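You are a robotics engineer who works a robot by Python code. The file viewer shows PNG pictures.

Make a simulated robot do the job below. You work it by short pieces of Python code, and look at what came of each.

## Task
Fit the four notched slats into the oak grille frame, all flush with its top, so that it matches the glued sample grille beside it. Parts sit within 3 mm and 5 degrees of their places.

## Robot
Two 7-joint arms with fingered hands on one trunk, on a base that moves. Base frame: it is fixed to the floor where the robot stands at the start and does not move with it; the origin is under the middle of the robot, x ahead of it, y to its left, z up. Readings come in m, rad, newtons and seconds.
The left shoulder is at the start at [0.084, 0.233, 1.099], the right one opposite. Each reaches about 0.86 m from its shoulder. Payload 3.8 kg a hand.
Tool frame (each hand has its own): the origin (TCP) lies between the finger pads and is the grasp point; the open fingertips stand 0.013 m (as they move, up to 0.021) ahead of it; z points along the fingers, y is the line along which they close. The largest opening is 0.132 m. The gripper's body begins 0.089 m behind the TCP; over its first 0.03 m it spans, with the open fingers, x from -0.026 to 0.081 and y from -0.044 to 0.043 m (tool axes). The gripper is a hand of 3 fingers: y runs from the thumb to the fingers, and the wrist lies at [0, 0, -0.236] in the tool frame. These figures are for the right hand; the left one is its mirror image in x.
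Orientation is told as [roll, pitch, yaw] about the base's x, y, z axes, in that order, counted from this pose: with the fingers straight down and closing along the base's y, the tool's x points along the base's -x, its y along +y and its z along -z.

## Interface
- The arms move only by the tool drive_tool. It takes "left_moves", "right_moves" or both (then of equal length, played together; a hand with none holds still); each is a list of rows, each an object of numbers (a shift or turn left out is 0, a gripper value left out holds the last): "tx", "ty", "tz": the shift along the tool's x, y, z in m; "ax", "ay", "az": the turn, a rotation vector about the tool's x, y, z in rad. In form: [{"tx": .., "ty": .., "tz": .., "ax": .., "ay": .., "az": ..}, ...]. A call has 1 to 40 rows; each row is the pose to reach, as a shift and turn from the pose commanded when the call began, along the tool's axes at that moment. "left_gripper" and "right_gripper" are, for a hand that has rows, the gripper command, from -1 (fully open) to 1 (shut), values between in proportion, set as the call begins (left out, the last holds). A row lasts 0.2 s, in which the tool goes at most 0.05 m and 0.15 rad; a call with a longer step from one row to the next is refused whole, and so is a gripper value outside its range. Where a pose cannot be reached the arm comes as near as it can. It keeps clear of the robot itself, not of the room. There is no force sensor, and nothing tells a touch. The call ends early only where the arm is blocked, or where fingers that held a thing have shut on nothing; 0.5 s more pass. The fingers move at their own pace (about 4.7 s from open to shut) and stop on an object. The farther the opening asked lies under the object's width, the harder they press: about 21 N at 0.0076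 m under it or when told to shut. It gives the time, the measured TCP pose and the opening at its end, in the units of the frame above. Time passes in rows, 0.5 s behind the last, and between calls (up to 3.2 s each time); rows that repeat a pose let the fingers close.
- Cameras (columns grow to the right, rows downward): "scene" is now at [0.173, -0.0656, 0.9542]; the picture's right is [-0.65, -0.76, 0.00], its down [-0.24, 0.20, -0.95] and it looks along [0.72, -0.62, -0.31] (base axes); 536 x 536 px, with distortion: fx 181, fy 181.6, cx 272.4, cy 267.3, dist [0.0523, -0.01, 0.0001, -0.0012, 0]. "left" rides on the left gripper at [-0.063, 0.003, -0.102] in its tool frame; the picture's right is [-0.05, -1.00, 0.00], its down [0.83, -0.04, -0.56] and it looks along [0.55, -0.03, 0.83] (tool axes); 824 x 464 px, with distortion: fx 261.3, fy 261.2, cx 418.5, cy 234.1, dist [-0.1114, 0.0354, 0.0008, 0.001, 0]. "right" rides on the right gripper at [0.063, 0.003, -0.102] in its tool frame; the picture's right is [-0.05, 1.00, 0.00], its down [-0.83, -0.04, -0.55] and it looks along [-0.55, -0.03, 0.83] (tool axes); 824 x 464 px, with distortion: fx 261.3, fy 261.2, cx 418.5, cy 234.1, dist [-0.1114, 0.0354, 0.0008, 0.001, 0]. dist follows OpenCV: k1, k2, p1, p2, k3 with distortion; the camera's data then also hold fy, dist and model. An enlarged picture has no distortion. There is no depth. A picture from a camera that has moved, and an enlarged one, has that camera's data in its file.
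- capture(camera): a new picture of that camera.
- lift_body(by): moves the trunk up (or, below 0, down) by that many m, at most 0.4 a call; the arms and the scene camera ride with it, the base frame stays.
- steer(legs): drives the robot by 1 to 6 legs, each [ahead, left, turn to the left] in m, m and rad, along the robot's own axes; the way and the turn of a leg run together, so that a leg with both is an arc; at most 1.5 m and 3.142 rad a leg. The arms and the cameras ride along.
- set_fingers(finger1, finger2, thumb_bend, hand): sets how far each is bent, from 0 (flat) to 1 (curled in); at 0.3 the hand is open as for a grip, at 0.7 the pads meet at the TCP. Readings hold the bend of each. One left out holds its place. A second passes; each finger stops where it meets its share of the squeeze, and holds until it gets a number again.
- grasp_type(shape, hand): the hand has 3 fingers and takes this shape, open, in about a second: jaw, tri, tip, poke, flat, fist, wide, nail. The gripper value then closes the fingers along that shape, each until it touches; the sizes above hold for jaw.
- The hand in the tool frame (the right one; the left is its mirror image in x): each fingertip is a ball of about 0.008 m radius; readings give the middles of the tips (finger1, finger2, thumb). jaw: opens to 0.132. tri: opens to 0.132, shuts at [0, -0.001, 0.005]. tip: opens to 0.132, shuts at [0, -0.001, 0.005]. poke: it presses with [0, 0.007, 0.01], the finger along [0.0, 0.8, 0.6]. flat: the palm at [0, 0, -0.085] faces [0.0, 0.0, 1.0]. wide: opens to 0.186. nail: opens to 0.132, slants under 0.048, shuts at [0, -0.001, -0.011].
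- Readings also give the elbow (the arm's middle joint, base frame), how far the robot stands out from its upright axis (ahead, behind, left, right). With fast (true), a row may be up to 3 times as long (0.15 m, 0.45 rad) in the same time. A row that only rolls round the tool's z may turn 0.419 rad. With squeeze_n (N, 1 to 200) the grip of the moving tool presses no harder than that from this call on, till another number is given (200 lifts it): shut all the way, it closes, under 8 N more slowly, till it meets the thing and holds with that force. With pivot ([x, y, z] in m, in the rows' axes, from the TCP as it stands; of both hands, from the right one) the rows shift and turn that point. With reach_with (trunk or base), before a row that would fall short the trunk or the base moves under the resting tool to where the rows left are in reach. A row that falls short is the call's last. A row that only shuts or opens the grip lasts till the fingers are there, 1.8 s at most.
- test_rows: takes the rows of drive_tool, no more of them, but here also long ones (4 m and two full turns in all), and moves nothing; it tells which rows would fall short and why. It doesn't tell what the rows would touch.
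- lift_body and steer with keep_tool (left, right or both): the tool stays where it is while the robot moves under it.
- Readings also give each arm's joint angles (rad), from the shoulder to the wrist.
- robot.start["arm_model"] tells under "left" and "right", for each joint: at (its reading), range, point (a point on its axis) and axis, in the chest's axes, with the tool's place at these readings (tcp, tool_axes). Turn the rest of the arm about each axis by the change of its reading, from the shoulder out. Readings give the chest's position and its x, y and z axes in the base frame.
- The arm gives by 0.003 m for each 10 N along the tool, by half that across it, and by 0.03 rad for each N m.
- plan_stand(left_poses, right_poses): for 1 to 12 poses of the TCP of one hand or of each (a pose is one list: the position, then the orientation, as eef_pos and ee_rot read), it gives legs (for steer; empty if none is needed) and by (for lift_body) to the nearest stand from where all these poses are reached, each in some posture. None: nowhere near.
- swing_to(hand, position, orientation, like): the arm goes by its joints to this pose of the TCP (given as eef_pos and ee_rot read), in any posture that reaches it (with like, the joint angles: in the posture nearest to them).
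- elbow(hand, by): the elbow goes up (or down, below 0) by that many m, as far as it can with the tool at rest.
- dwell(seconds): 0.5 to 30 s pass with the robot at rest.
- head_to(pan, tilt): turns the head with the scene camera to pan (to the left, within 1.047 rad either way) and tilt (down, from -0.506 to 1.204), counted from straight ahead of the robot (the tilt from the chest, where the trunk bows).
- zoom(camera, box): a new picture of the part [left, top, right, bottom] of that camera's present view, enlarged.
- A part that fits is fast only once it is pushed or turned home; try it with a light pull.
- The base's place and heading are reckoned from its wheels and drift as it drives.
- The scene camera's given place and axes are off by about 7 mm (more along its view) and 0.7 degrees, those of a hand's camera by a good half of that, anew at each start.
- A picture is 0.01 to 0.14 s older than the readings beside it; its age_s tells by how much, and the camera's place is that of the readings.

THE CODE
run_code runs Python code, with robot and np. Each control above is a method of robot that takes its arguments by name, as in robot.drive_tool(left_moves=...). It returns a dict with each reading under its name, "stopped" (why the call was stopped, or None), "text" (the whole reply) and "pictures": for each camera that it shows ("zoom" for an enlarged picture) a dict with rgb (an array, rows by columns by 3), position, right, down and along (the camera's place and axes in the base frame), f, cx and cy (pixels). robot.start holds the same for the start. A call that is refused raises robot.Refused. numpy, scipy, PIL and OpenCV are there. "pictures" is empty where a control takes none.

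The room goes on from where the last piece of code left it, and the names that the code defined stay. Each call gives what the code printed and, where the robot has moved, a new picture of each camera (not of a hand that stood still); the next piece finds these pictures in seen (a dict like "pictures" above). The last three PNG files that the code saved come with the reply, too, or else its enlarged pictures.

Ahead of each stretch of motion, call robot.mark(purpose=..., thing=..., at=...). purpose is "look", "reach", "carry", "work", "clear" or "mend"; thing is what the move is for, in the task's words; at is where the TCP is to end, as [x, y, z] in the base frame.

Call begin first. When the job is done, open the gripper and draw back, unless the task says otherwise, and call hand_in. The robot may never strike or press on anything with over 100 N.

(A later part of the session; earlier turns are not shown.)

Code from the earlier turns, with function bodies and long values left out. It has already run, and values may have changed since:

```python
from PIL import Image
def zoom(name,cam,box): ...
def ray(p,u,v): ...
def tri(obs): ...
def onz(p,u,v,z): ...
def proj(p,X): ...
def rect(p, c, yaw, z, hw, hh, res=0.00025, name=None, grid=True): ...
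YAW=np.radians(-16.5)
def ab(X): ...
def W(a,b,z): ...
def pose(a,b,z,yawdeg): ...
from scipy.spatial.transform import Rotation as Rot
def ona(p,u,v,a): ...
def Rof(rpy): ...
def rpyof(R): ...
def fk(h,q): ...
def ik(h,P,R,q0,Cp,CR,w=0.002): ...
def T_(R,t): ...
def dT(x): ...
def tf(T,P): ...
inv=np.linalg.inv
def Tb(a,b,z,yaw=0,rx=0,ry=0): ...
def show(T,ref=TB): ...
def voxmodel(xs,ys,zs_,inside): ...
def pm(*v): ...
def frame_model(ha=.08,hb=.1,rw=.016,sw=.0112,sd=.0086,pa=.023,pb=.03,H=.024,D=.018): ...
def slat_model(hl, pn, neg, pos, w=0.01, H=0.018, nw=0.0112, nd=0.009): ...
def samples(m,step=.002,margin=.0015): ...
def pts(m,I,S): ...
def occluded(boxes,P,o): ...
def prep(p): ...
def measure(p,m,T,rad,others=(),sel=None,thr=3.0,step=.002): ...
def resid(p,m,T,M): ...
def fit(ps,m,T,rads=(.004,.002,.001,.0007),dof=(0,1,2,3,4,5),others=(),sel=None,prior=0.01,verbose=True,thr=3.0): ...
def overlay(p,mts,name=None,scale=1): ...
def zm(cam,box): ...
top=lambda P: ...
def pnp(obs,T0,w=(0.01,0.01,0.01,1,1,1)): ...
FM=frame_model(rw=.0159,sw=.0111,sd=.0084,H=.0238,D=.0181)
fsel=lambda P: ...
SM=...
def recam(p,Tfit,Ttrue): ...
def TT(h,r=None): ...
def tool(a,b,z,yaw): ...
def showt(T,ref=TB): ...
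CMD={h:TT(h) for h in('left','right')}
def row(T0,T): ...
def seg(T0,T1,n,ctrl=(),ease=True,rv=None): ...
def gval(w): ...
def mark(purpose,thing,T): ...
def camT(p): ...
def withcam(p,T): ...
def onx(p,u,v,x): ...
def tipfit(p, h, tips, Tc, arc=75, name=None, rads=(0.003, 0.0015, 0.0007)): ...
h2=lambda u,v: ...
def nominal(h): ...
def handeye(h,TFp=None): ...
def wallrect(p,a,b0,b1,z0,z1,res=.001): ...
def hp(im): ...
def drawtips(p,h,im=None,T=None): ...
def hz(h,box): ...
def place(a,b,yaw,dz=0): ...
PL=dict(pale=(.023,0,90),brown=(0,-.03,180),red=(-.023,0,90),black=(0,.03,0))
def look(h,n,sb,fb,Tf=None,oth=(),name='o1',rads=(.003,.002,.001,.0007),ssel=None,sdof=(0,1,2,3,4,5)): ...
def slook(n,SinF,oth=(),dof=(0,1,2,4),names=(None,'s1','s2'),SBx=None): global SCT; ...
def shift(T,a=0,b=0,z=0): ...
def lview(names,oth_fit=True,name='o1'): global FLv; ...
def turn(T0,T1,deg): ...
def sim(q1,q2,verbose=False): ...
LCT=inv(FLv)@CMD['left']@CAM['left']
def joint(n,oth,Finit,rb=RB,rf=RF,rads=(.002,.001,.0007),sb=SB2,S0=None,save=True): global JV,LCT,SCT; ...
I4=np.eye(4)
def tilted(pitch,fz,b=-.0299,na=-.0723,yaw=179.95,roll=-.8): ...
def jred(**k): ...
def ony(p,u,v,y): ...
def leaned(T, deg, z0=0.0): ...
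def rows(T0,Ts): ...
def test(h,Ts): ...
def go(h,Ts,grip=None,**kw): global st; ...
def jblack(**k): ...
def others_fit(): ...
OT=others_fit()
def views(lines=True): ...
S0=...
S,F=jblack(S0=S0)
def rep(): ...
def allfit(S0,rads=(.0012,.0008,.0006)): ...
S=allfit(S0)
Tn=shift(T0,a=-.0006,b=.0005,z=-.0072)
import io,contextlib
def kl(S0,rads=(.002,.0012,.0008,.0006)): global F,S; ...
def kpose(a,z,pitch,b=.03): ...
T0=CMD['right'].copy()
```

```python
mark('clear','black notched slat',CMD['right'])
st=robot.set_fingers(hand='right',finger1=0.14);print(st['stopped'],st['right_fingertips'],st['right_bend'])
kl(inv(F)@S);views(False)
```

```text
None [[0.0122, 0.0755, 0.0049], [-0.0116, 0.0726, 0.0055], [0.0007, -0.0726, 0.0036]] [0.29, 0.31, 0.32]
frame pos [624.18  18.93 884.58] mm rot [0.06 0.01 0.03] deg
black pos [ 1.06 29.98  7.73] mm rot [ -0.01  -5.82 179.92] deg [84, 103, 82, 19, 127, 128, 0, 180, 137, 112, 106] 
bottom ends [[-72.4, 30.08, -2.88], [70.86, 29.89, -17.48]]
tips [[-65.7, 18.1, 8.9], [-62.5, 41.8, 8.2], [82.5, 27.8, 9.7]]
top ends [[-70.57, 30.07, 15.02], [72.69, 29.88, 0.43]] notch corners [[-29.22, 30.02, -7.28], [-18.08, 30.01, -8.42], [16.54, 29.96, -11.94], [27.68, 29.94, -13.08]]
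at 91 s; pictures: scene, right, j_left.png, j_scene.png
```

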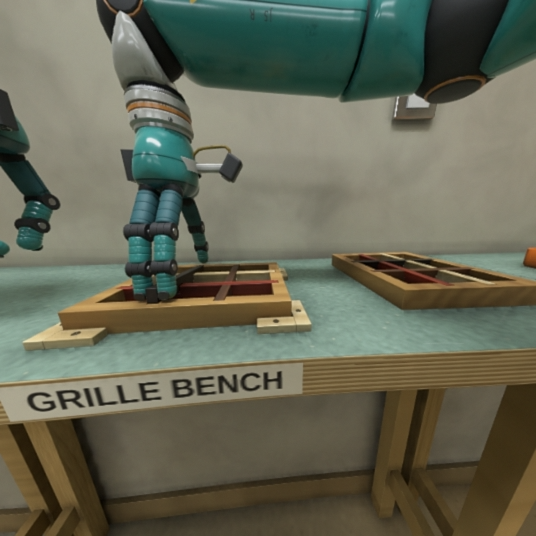

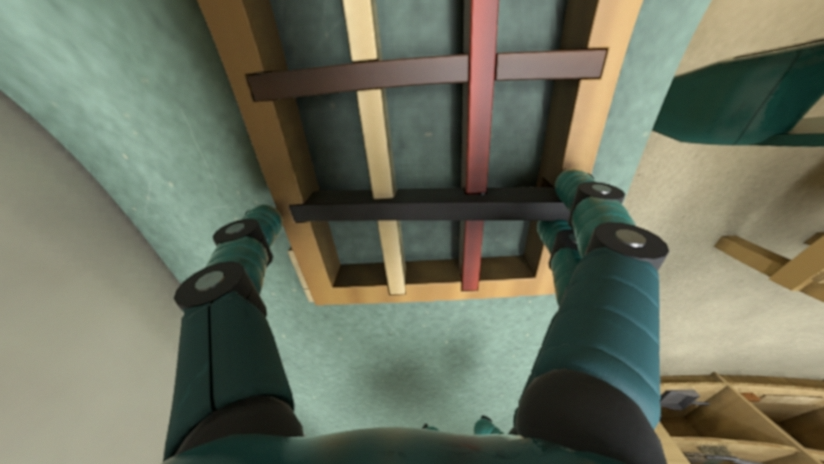

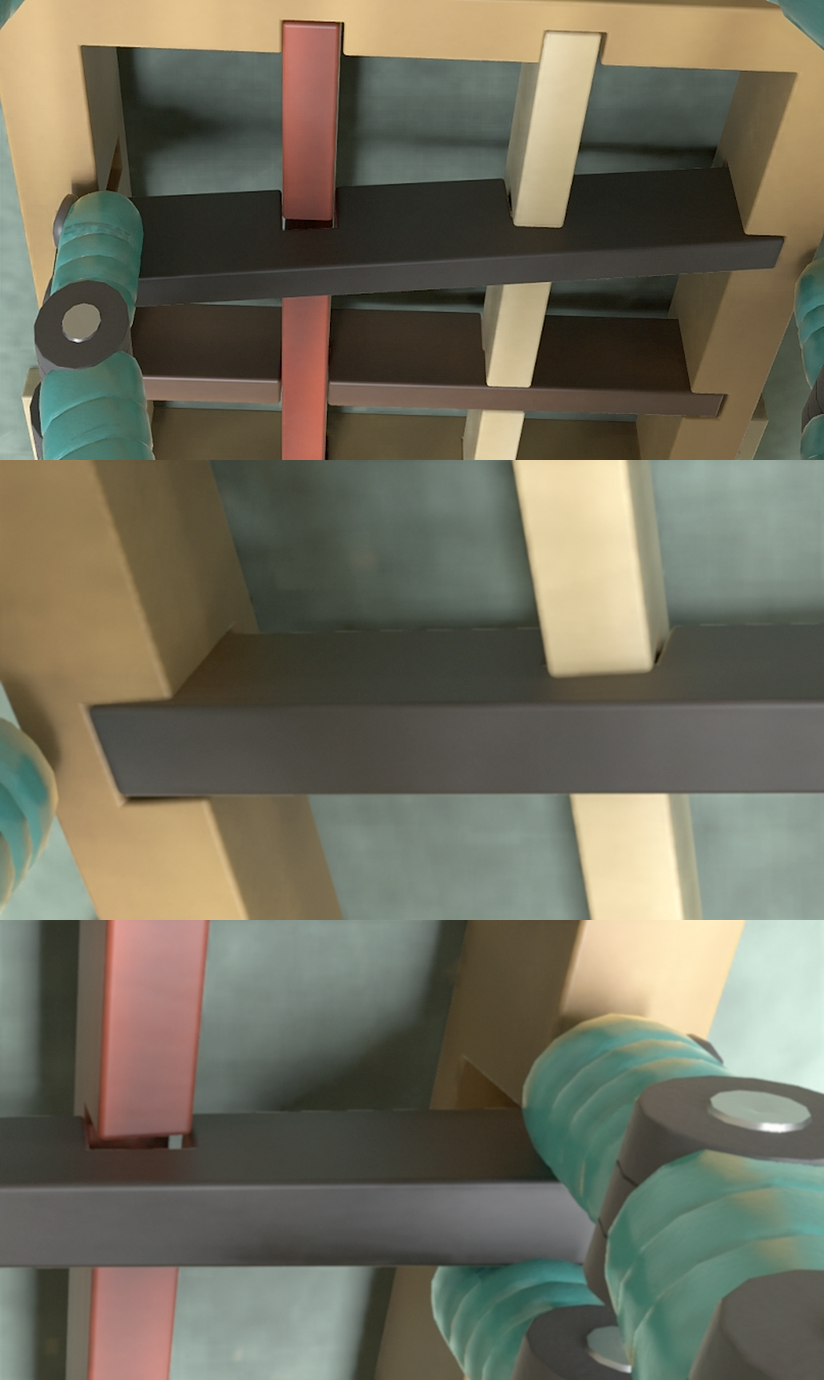

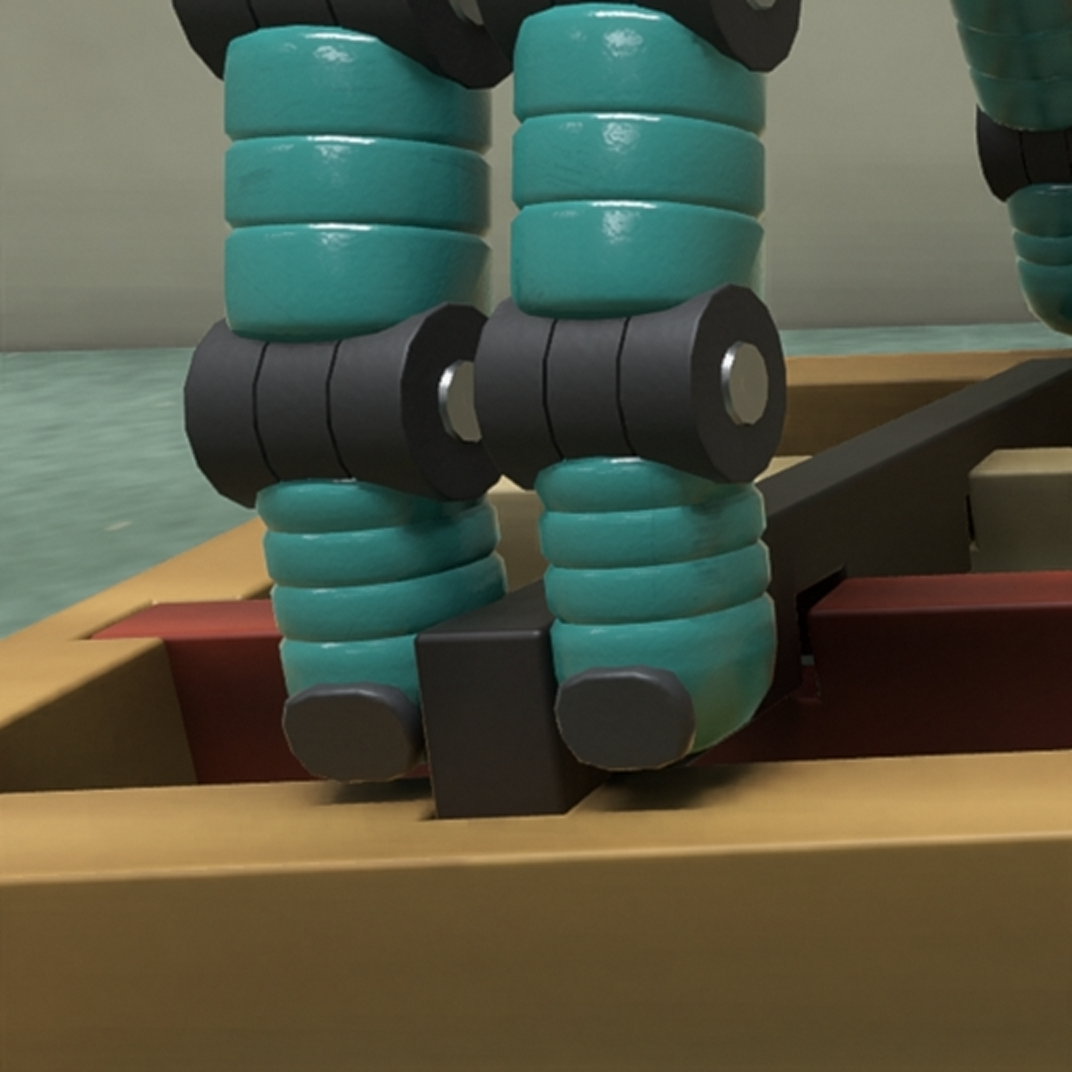

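```python
T0=CMD['right'].copy()
go('right',seg(T0,shift(T0,b=-.002,z=-.0002),2),squeeze_n=10)
st=robot.set_fingers(hand='right',finger1=0.14);print(st['stopped'],st['right_fingertips'],st['right_bend'])
kl(inv(F)@S);views(False)
```

```text
t 91.8 stopped None 
 cmd  pos [634.13  46.29 897.93] mm rot [ 0.18  0.12 89.32] deg 
 meas pos [634.56  47.79 897.2 ] mm rot [ 0.17  0.23 89.04] deg 
 w 0.1473 [[0.0118, 0.0889, -0.0038], [-0.0121, 0.0711, 0.0049], [0.0007, -0.0726, 0.0036]] [0.16, 0.32, 0.32] [2.065, 0.466, -1.257, 1.55, -1.503, 1.628, 1.553] out [0.533, 0.28, 0.568, 0.303]
None [[0.0112, 0.0906, -0.0025], [-0.0121, 0.0711, 0.0049], [0.0007, -0.0726, 0.0036]] [0.13, 0.32, 0.31]
frame pos [624.68  17.4  884.25] mm rot [ 0.02 -0.09  0.4 ] deg
black pos [ 1.01 29.65  7.7 ] mm rot [  -1.26   -5.83 -179.95] deg [87, 98, 91, 10, 128, 130, 0, 179, 136, 111, 110] 
bottom ends [[-72.44, 29.98, -2.88], [70.81, 30.1, -17.52]]
tips [[-81.1, 19.3, 16.6], [-61.2, 42.2, 9.0], [82.2, 26.7, 9.7]]
top ends [[-70.62, 29.58, 15.02], [72.64, 29.71, 0.38]] notch corners [[-29.27, 30.01, -7.29], [-18.13, 30.02, -8.43], [16.49, 30.06, -11.97], [27.63, 30.07, -13.11]]
at 93 s; pictures: scene, right, j_left.png, j_scene.png
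```

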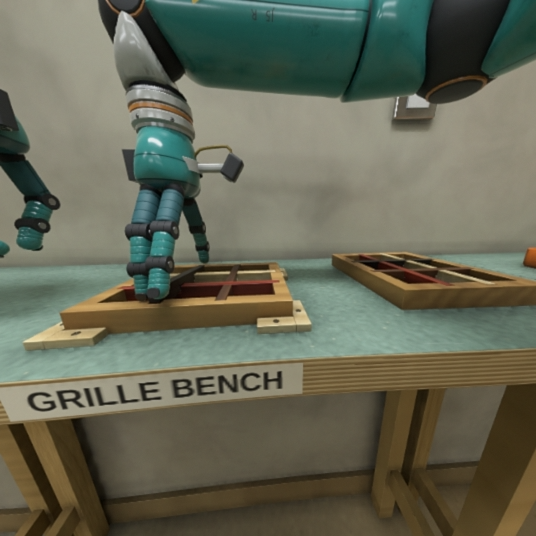

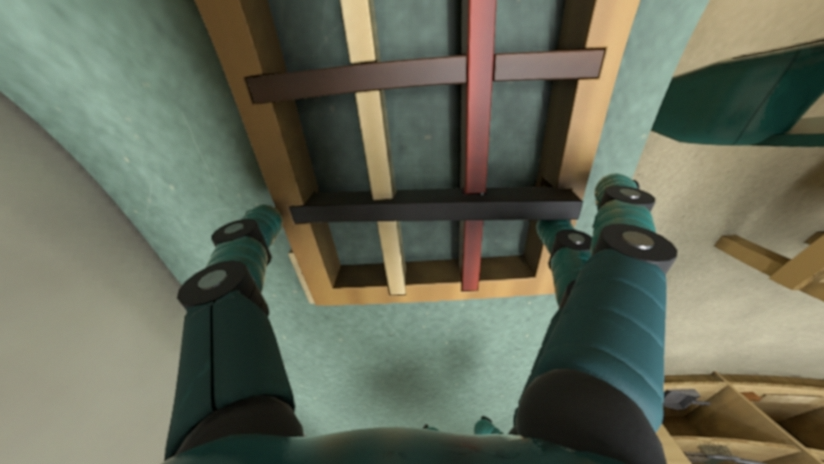

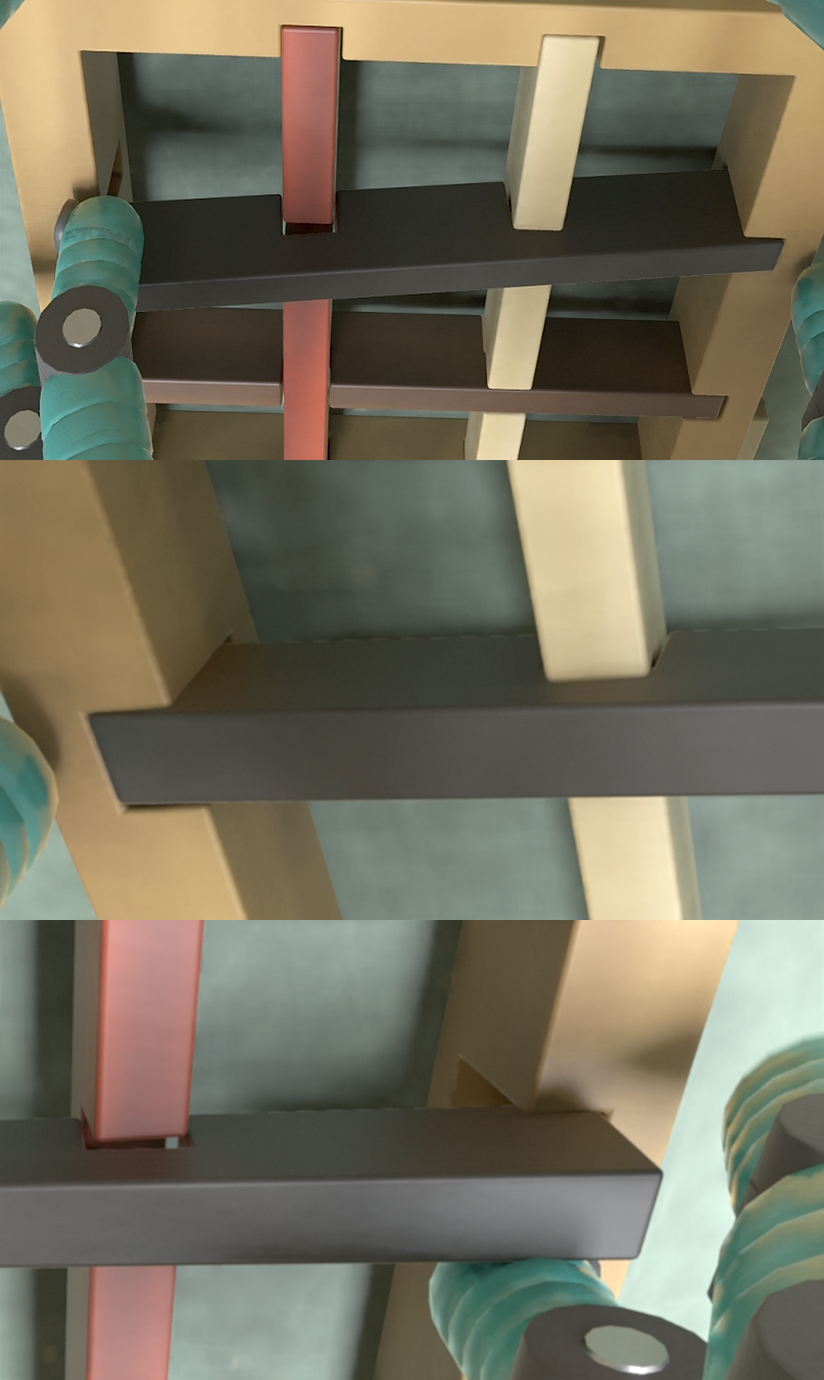

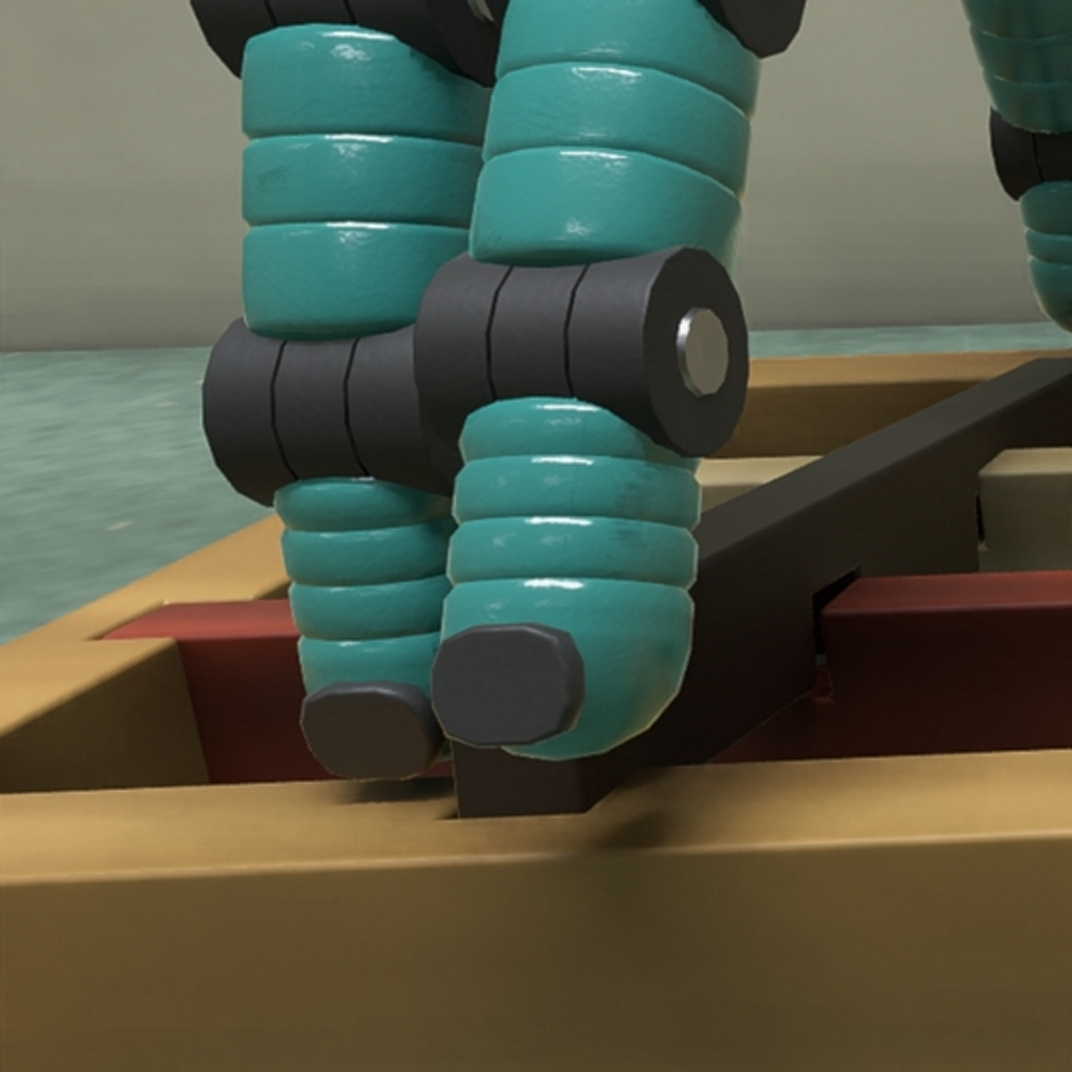

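```python
T0=CMD['right'].copy();Tn=shift(T0,b=.004,z=.02)
mark('clear','black notched slat',Tn)
go('right',[shift(T0,b=.002),shift(T0,b=.004,z=.001),shift(T0,b=.005,z=.006),shift(T0,b=.005,z=.014),Tn])
Image.fromarray(zm('left',[335,290,505,400])['rgb']).save('l.png');Image.fromarray(zm('scene',[100,220,230,350])['rgb']).save('s1.png')
```

```text
t 94.1 stopped None 
 cmd  pos [634.13  50.29 917.93] mm rot [ 0.18  0.12 89.32] deg 
 meas pos [636.26  49.44 917.7 ] mm rot [ 0.    0.29 89.09] deg 
 w 0.1487 [[0.0121, 0.09, -0.0032], [-0.0121, 0.0711, 0.0049], [0.0007, -0.0726, 0.0036]] [0.14, 0.32, 0.31] [2.096, 0.461, -1.234, 1.525, -1.477, 1.656, 1.545] out [0.534, 0.28, 0.568, 0.301]
at 94 s; pictures: scene, right, l.png, s1.png
```

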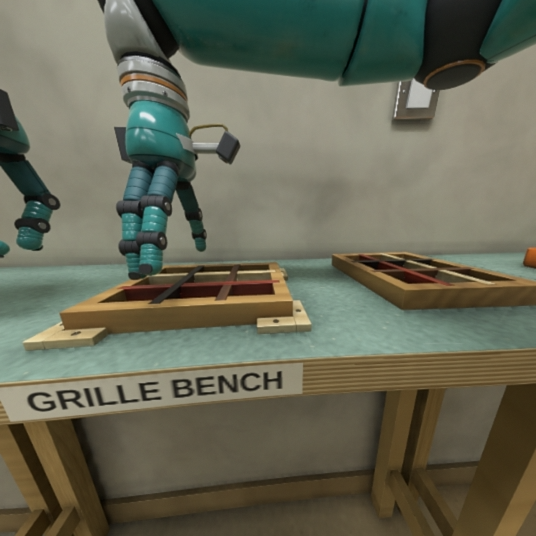

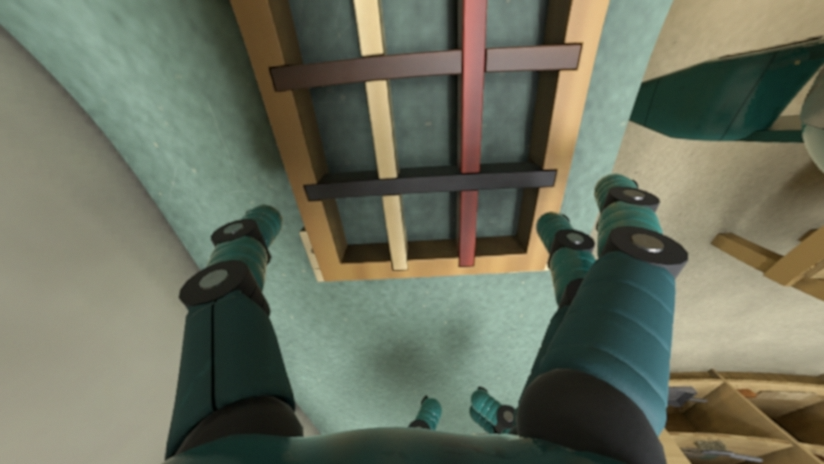

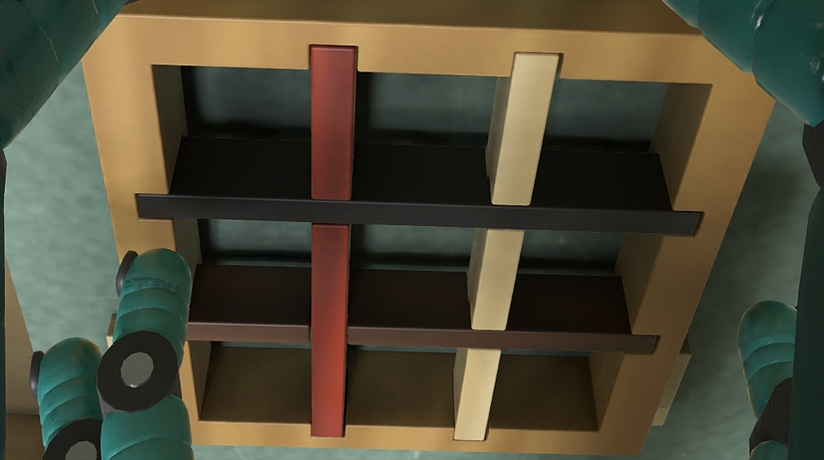

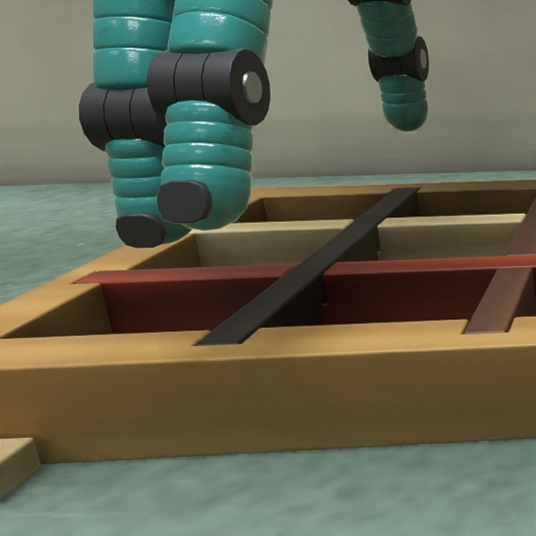

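```python
kl(place(*PL['black']),rads=(.001,.0007));OT=others_fit()
for k,T in list(OT.items())+[('black',inv(F)@S)]:
    hl=SM[k]['boxes'][:,1,0].max();print(k,'top ends z mm',(tf(T,[[hl,0,0],[-hl,0,0]])[:,2]*1000).round(2))
```

```text
frame pos [623.78  18.21 883.99] mm rot [0.05 0.14 0.33] deg
black pos [-0.3  30.13  0.  ] mm rot [ -1.15  -0.02 179.83] deg [78, 98, 62, 14, 98, 108, 0, 163, 119, 89, 90] 
bottom ends [[-72.31, 30.71, -17.97], [71.69, 30.27, -18.02]]
tips [[-79.7, 21.5, 37.2], [-60.4, 45.4, 29.0], [83.0, 30.1, 30.3]]
top ends [[-72.3, 30.35, 0.03], [71.7, 29.91, -0.02]] notch corners [[-28.91, 30.58, -17.98], [-17.71, 30.54, -17.99], [17.09, 30.44, -18.0], [28.29, 30.41, -18.0]]
pale pos [22.53  0.14  0.06] mm rot [-0.82  0.09 89.98] deg
red pos [-23.2   -0.08   0.09] mm rot [-0.09  0.06 89.97] deg
brown pos [ -0.12 -29.74   0.26] mm rot [   2.92    0.04 -179.86] deg
pale top ends z mm [-0.08  0.21]
red top ends z mm [-0.01  0.18]
brown top ends z mm [0.22 0.31]
black top ends z mm [ 0.03 -0.02]
at 94 s; pictures: j_left.png, j_scene.png
```

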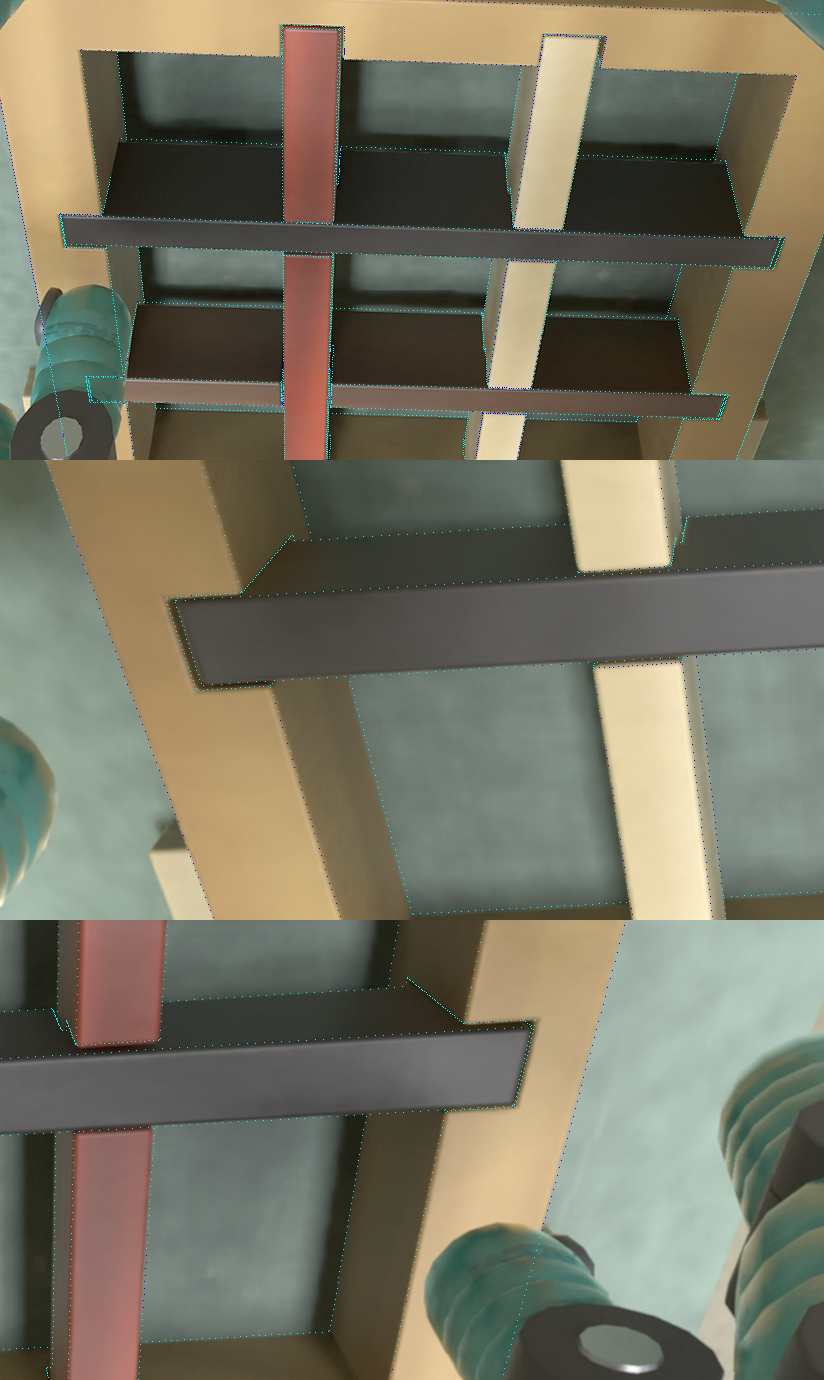

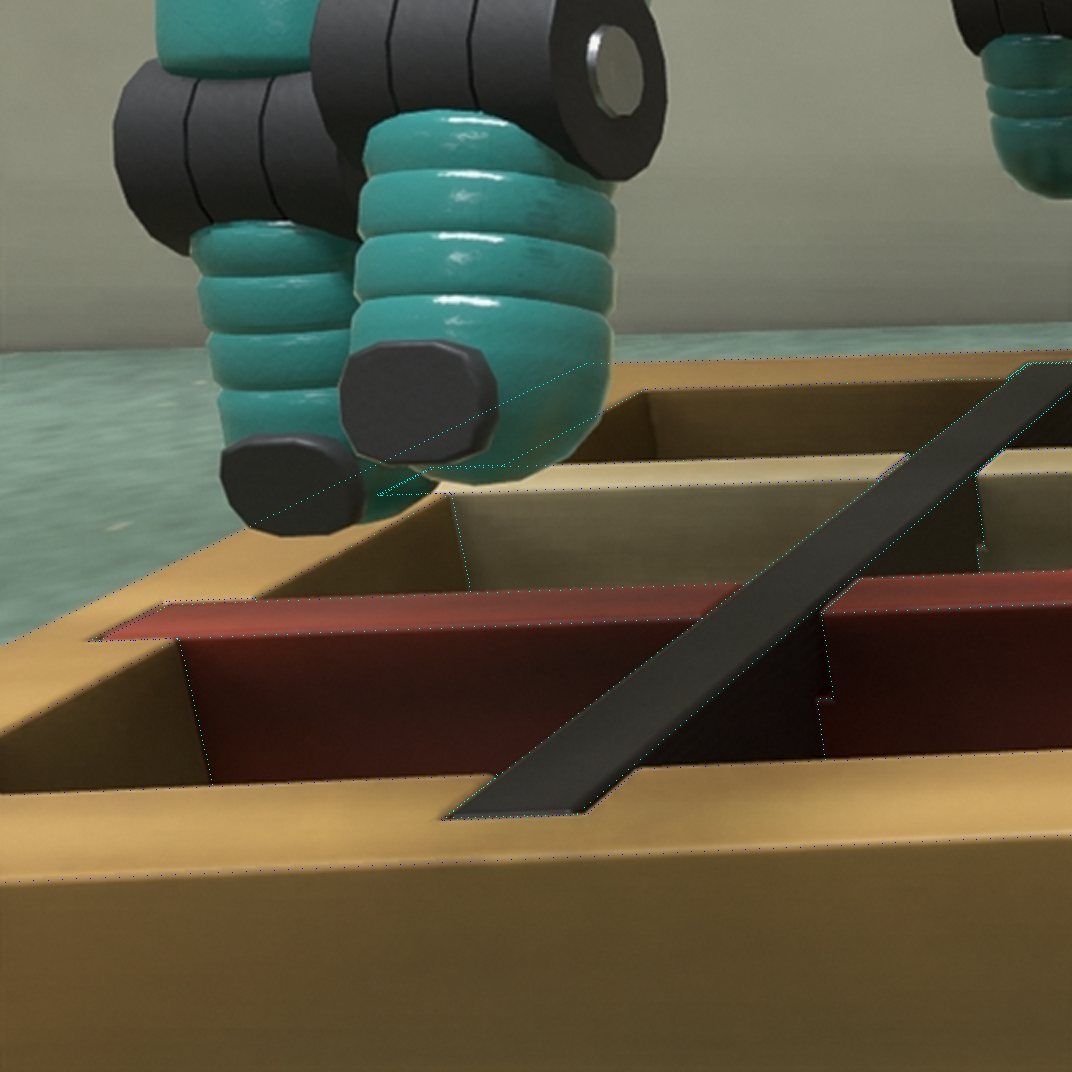

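```python
Tr=tool(.60,-.27,1.02,90);Tl=tool(.58,.24,1.02,90)
mark('clear','oak grille frame',Tr)
pr_=seg(CMD['right'],Tr,16,ctrl=[shift(CMD['right'],z=.08)[:3,3]]);pl_=seg(CMD['left'],Tl,16)
kw=dict(right_moves=rows(CMD['right'],pr_),left_moves=rows(CMD['left'],pl_))
t=robot.test_rows(**kw)['text'];print(t)
if t.startswith('every row'):
    st=robot.drive_tool(**kw,right_gripper=-1,left_gripper=-1);CMD['right'],CMD['left']=Tr,Tl;print(st['stopped'],st['left_grip_width'],st['right_grip_width'])
pa=hz('right',[300,215,500,345]);pb=hz('right',[220,0,540,190])
i1=rect(pa,W(.624,.018,0),YAW,.884,.115,.095,grid=False)
i2=rect(pb,W(.6595,-.2865,0),YAW-np.pi/2,.884,.115,.095,grid=False)
Image.fromarray(np.hstack([i1,i2])).save('cmp.png')
Image.fromarray(zm('scene',[372,48,462,138])['rgb']).save('sw.png')
Image.fromarray(zm('scene',[50,170,320,400])['rgb']).save('s1.png')
```

```text
every row is in reach
left fingertips at the last pose, as now bent (base frame): [[0.608, 0.083, 1.015], [0.601, 0.06, 1.015], [0.642, 0.06, 1.016]]
right fingertips at the last pose, as now bent (base frame): [[0.409, -0.415, 1.023], [0.434, -0.398, 1.015], [0.568, -0.45, 1.016]]
None 0.1315 0.1855
at 98 s; pictures: scene, right, left, cmp.png, sw.png, s1.png
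```

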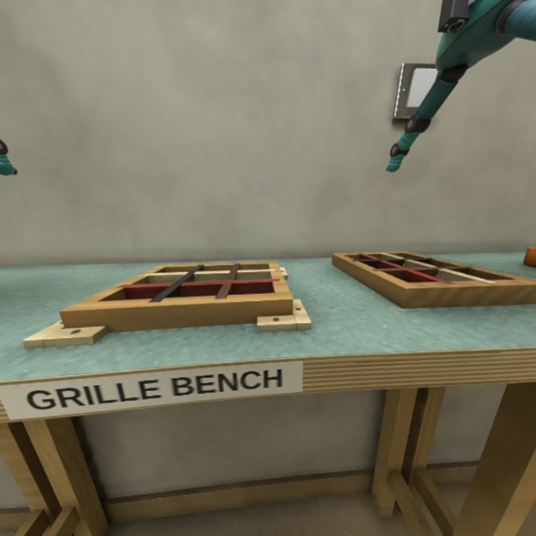

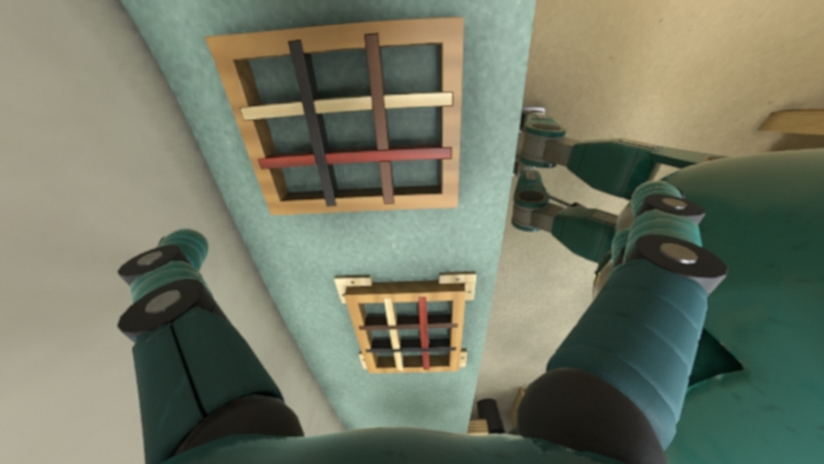

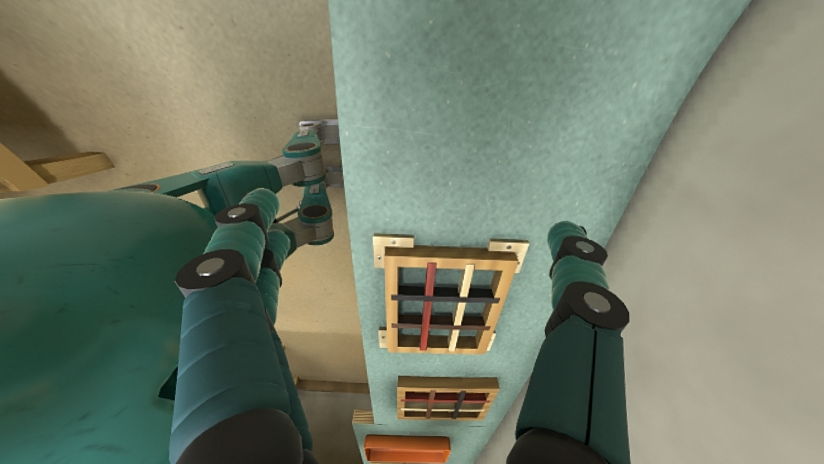

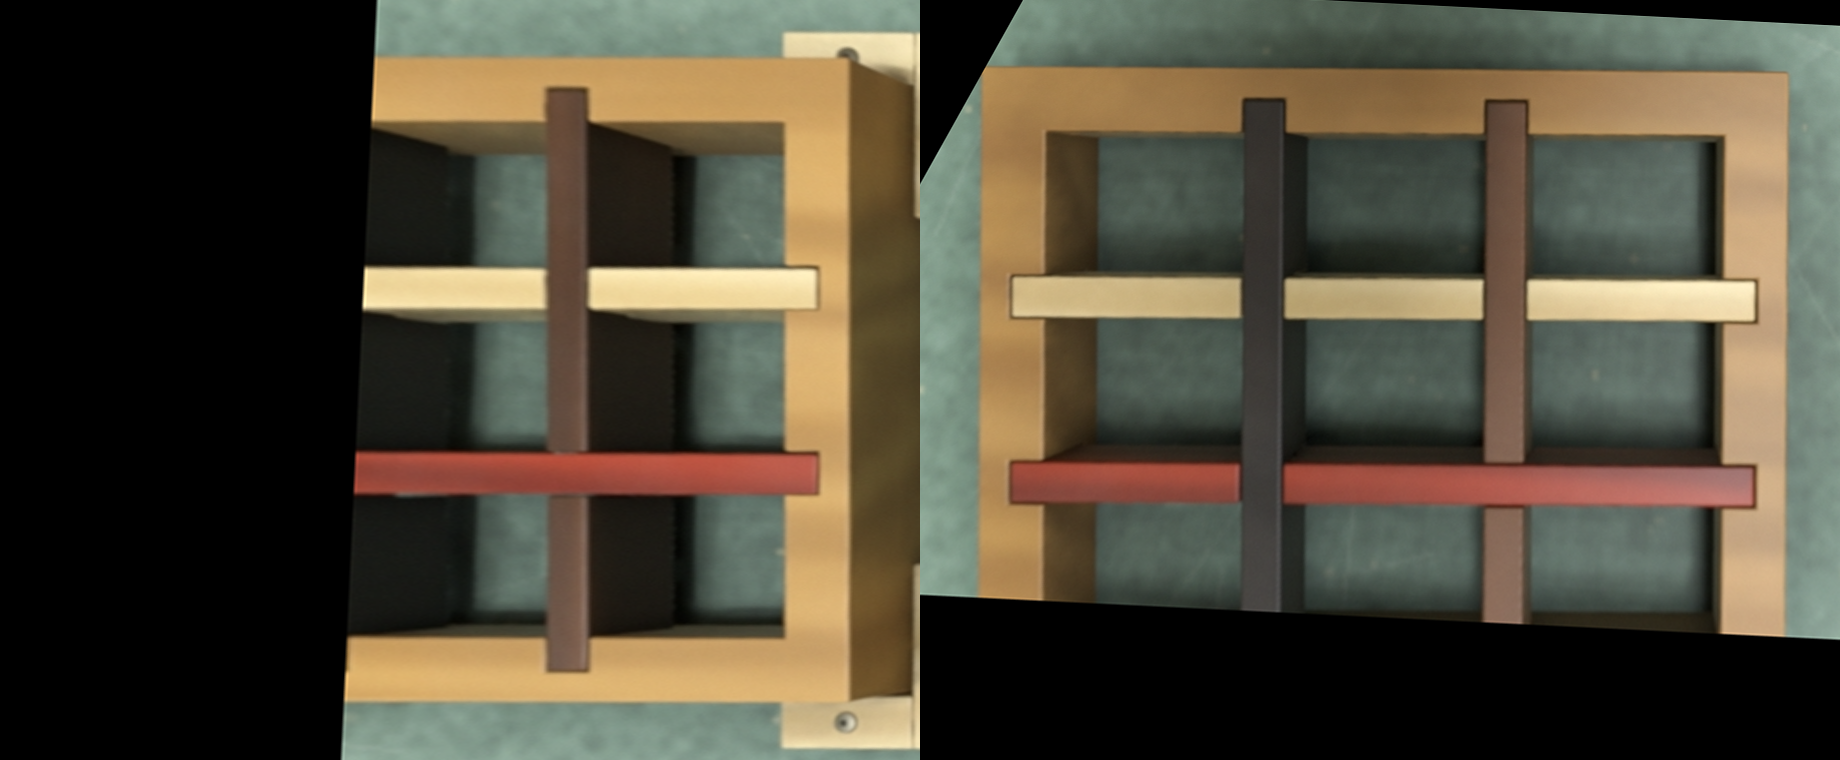

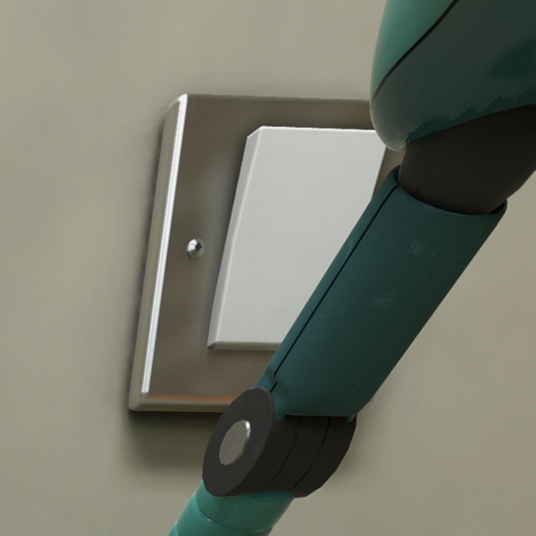

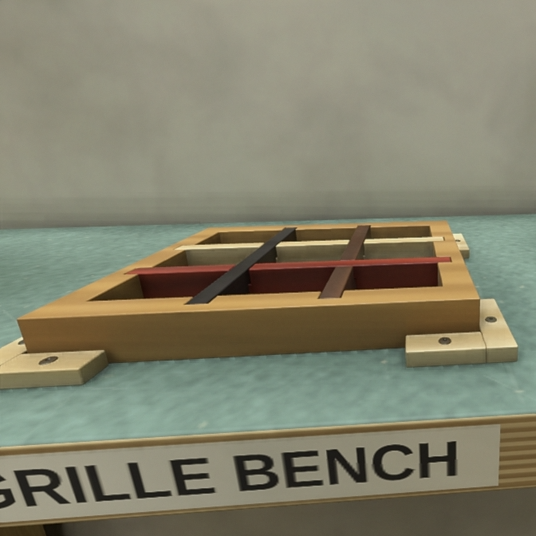

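Request:
hand_in()

```text
Handed in.
```

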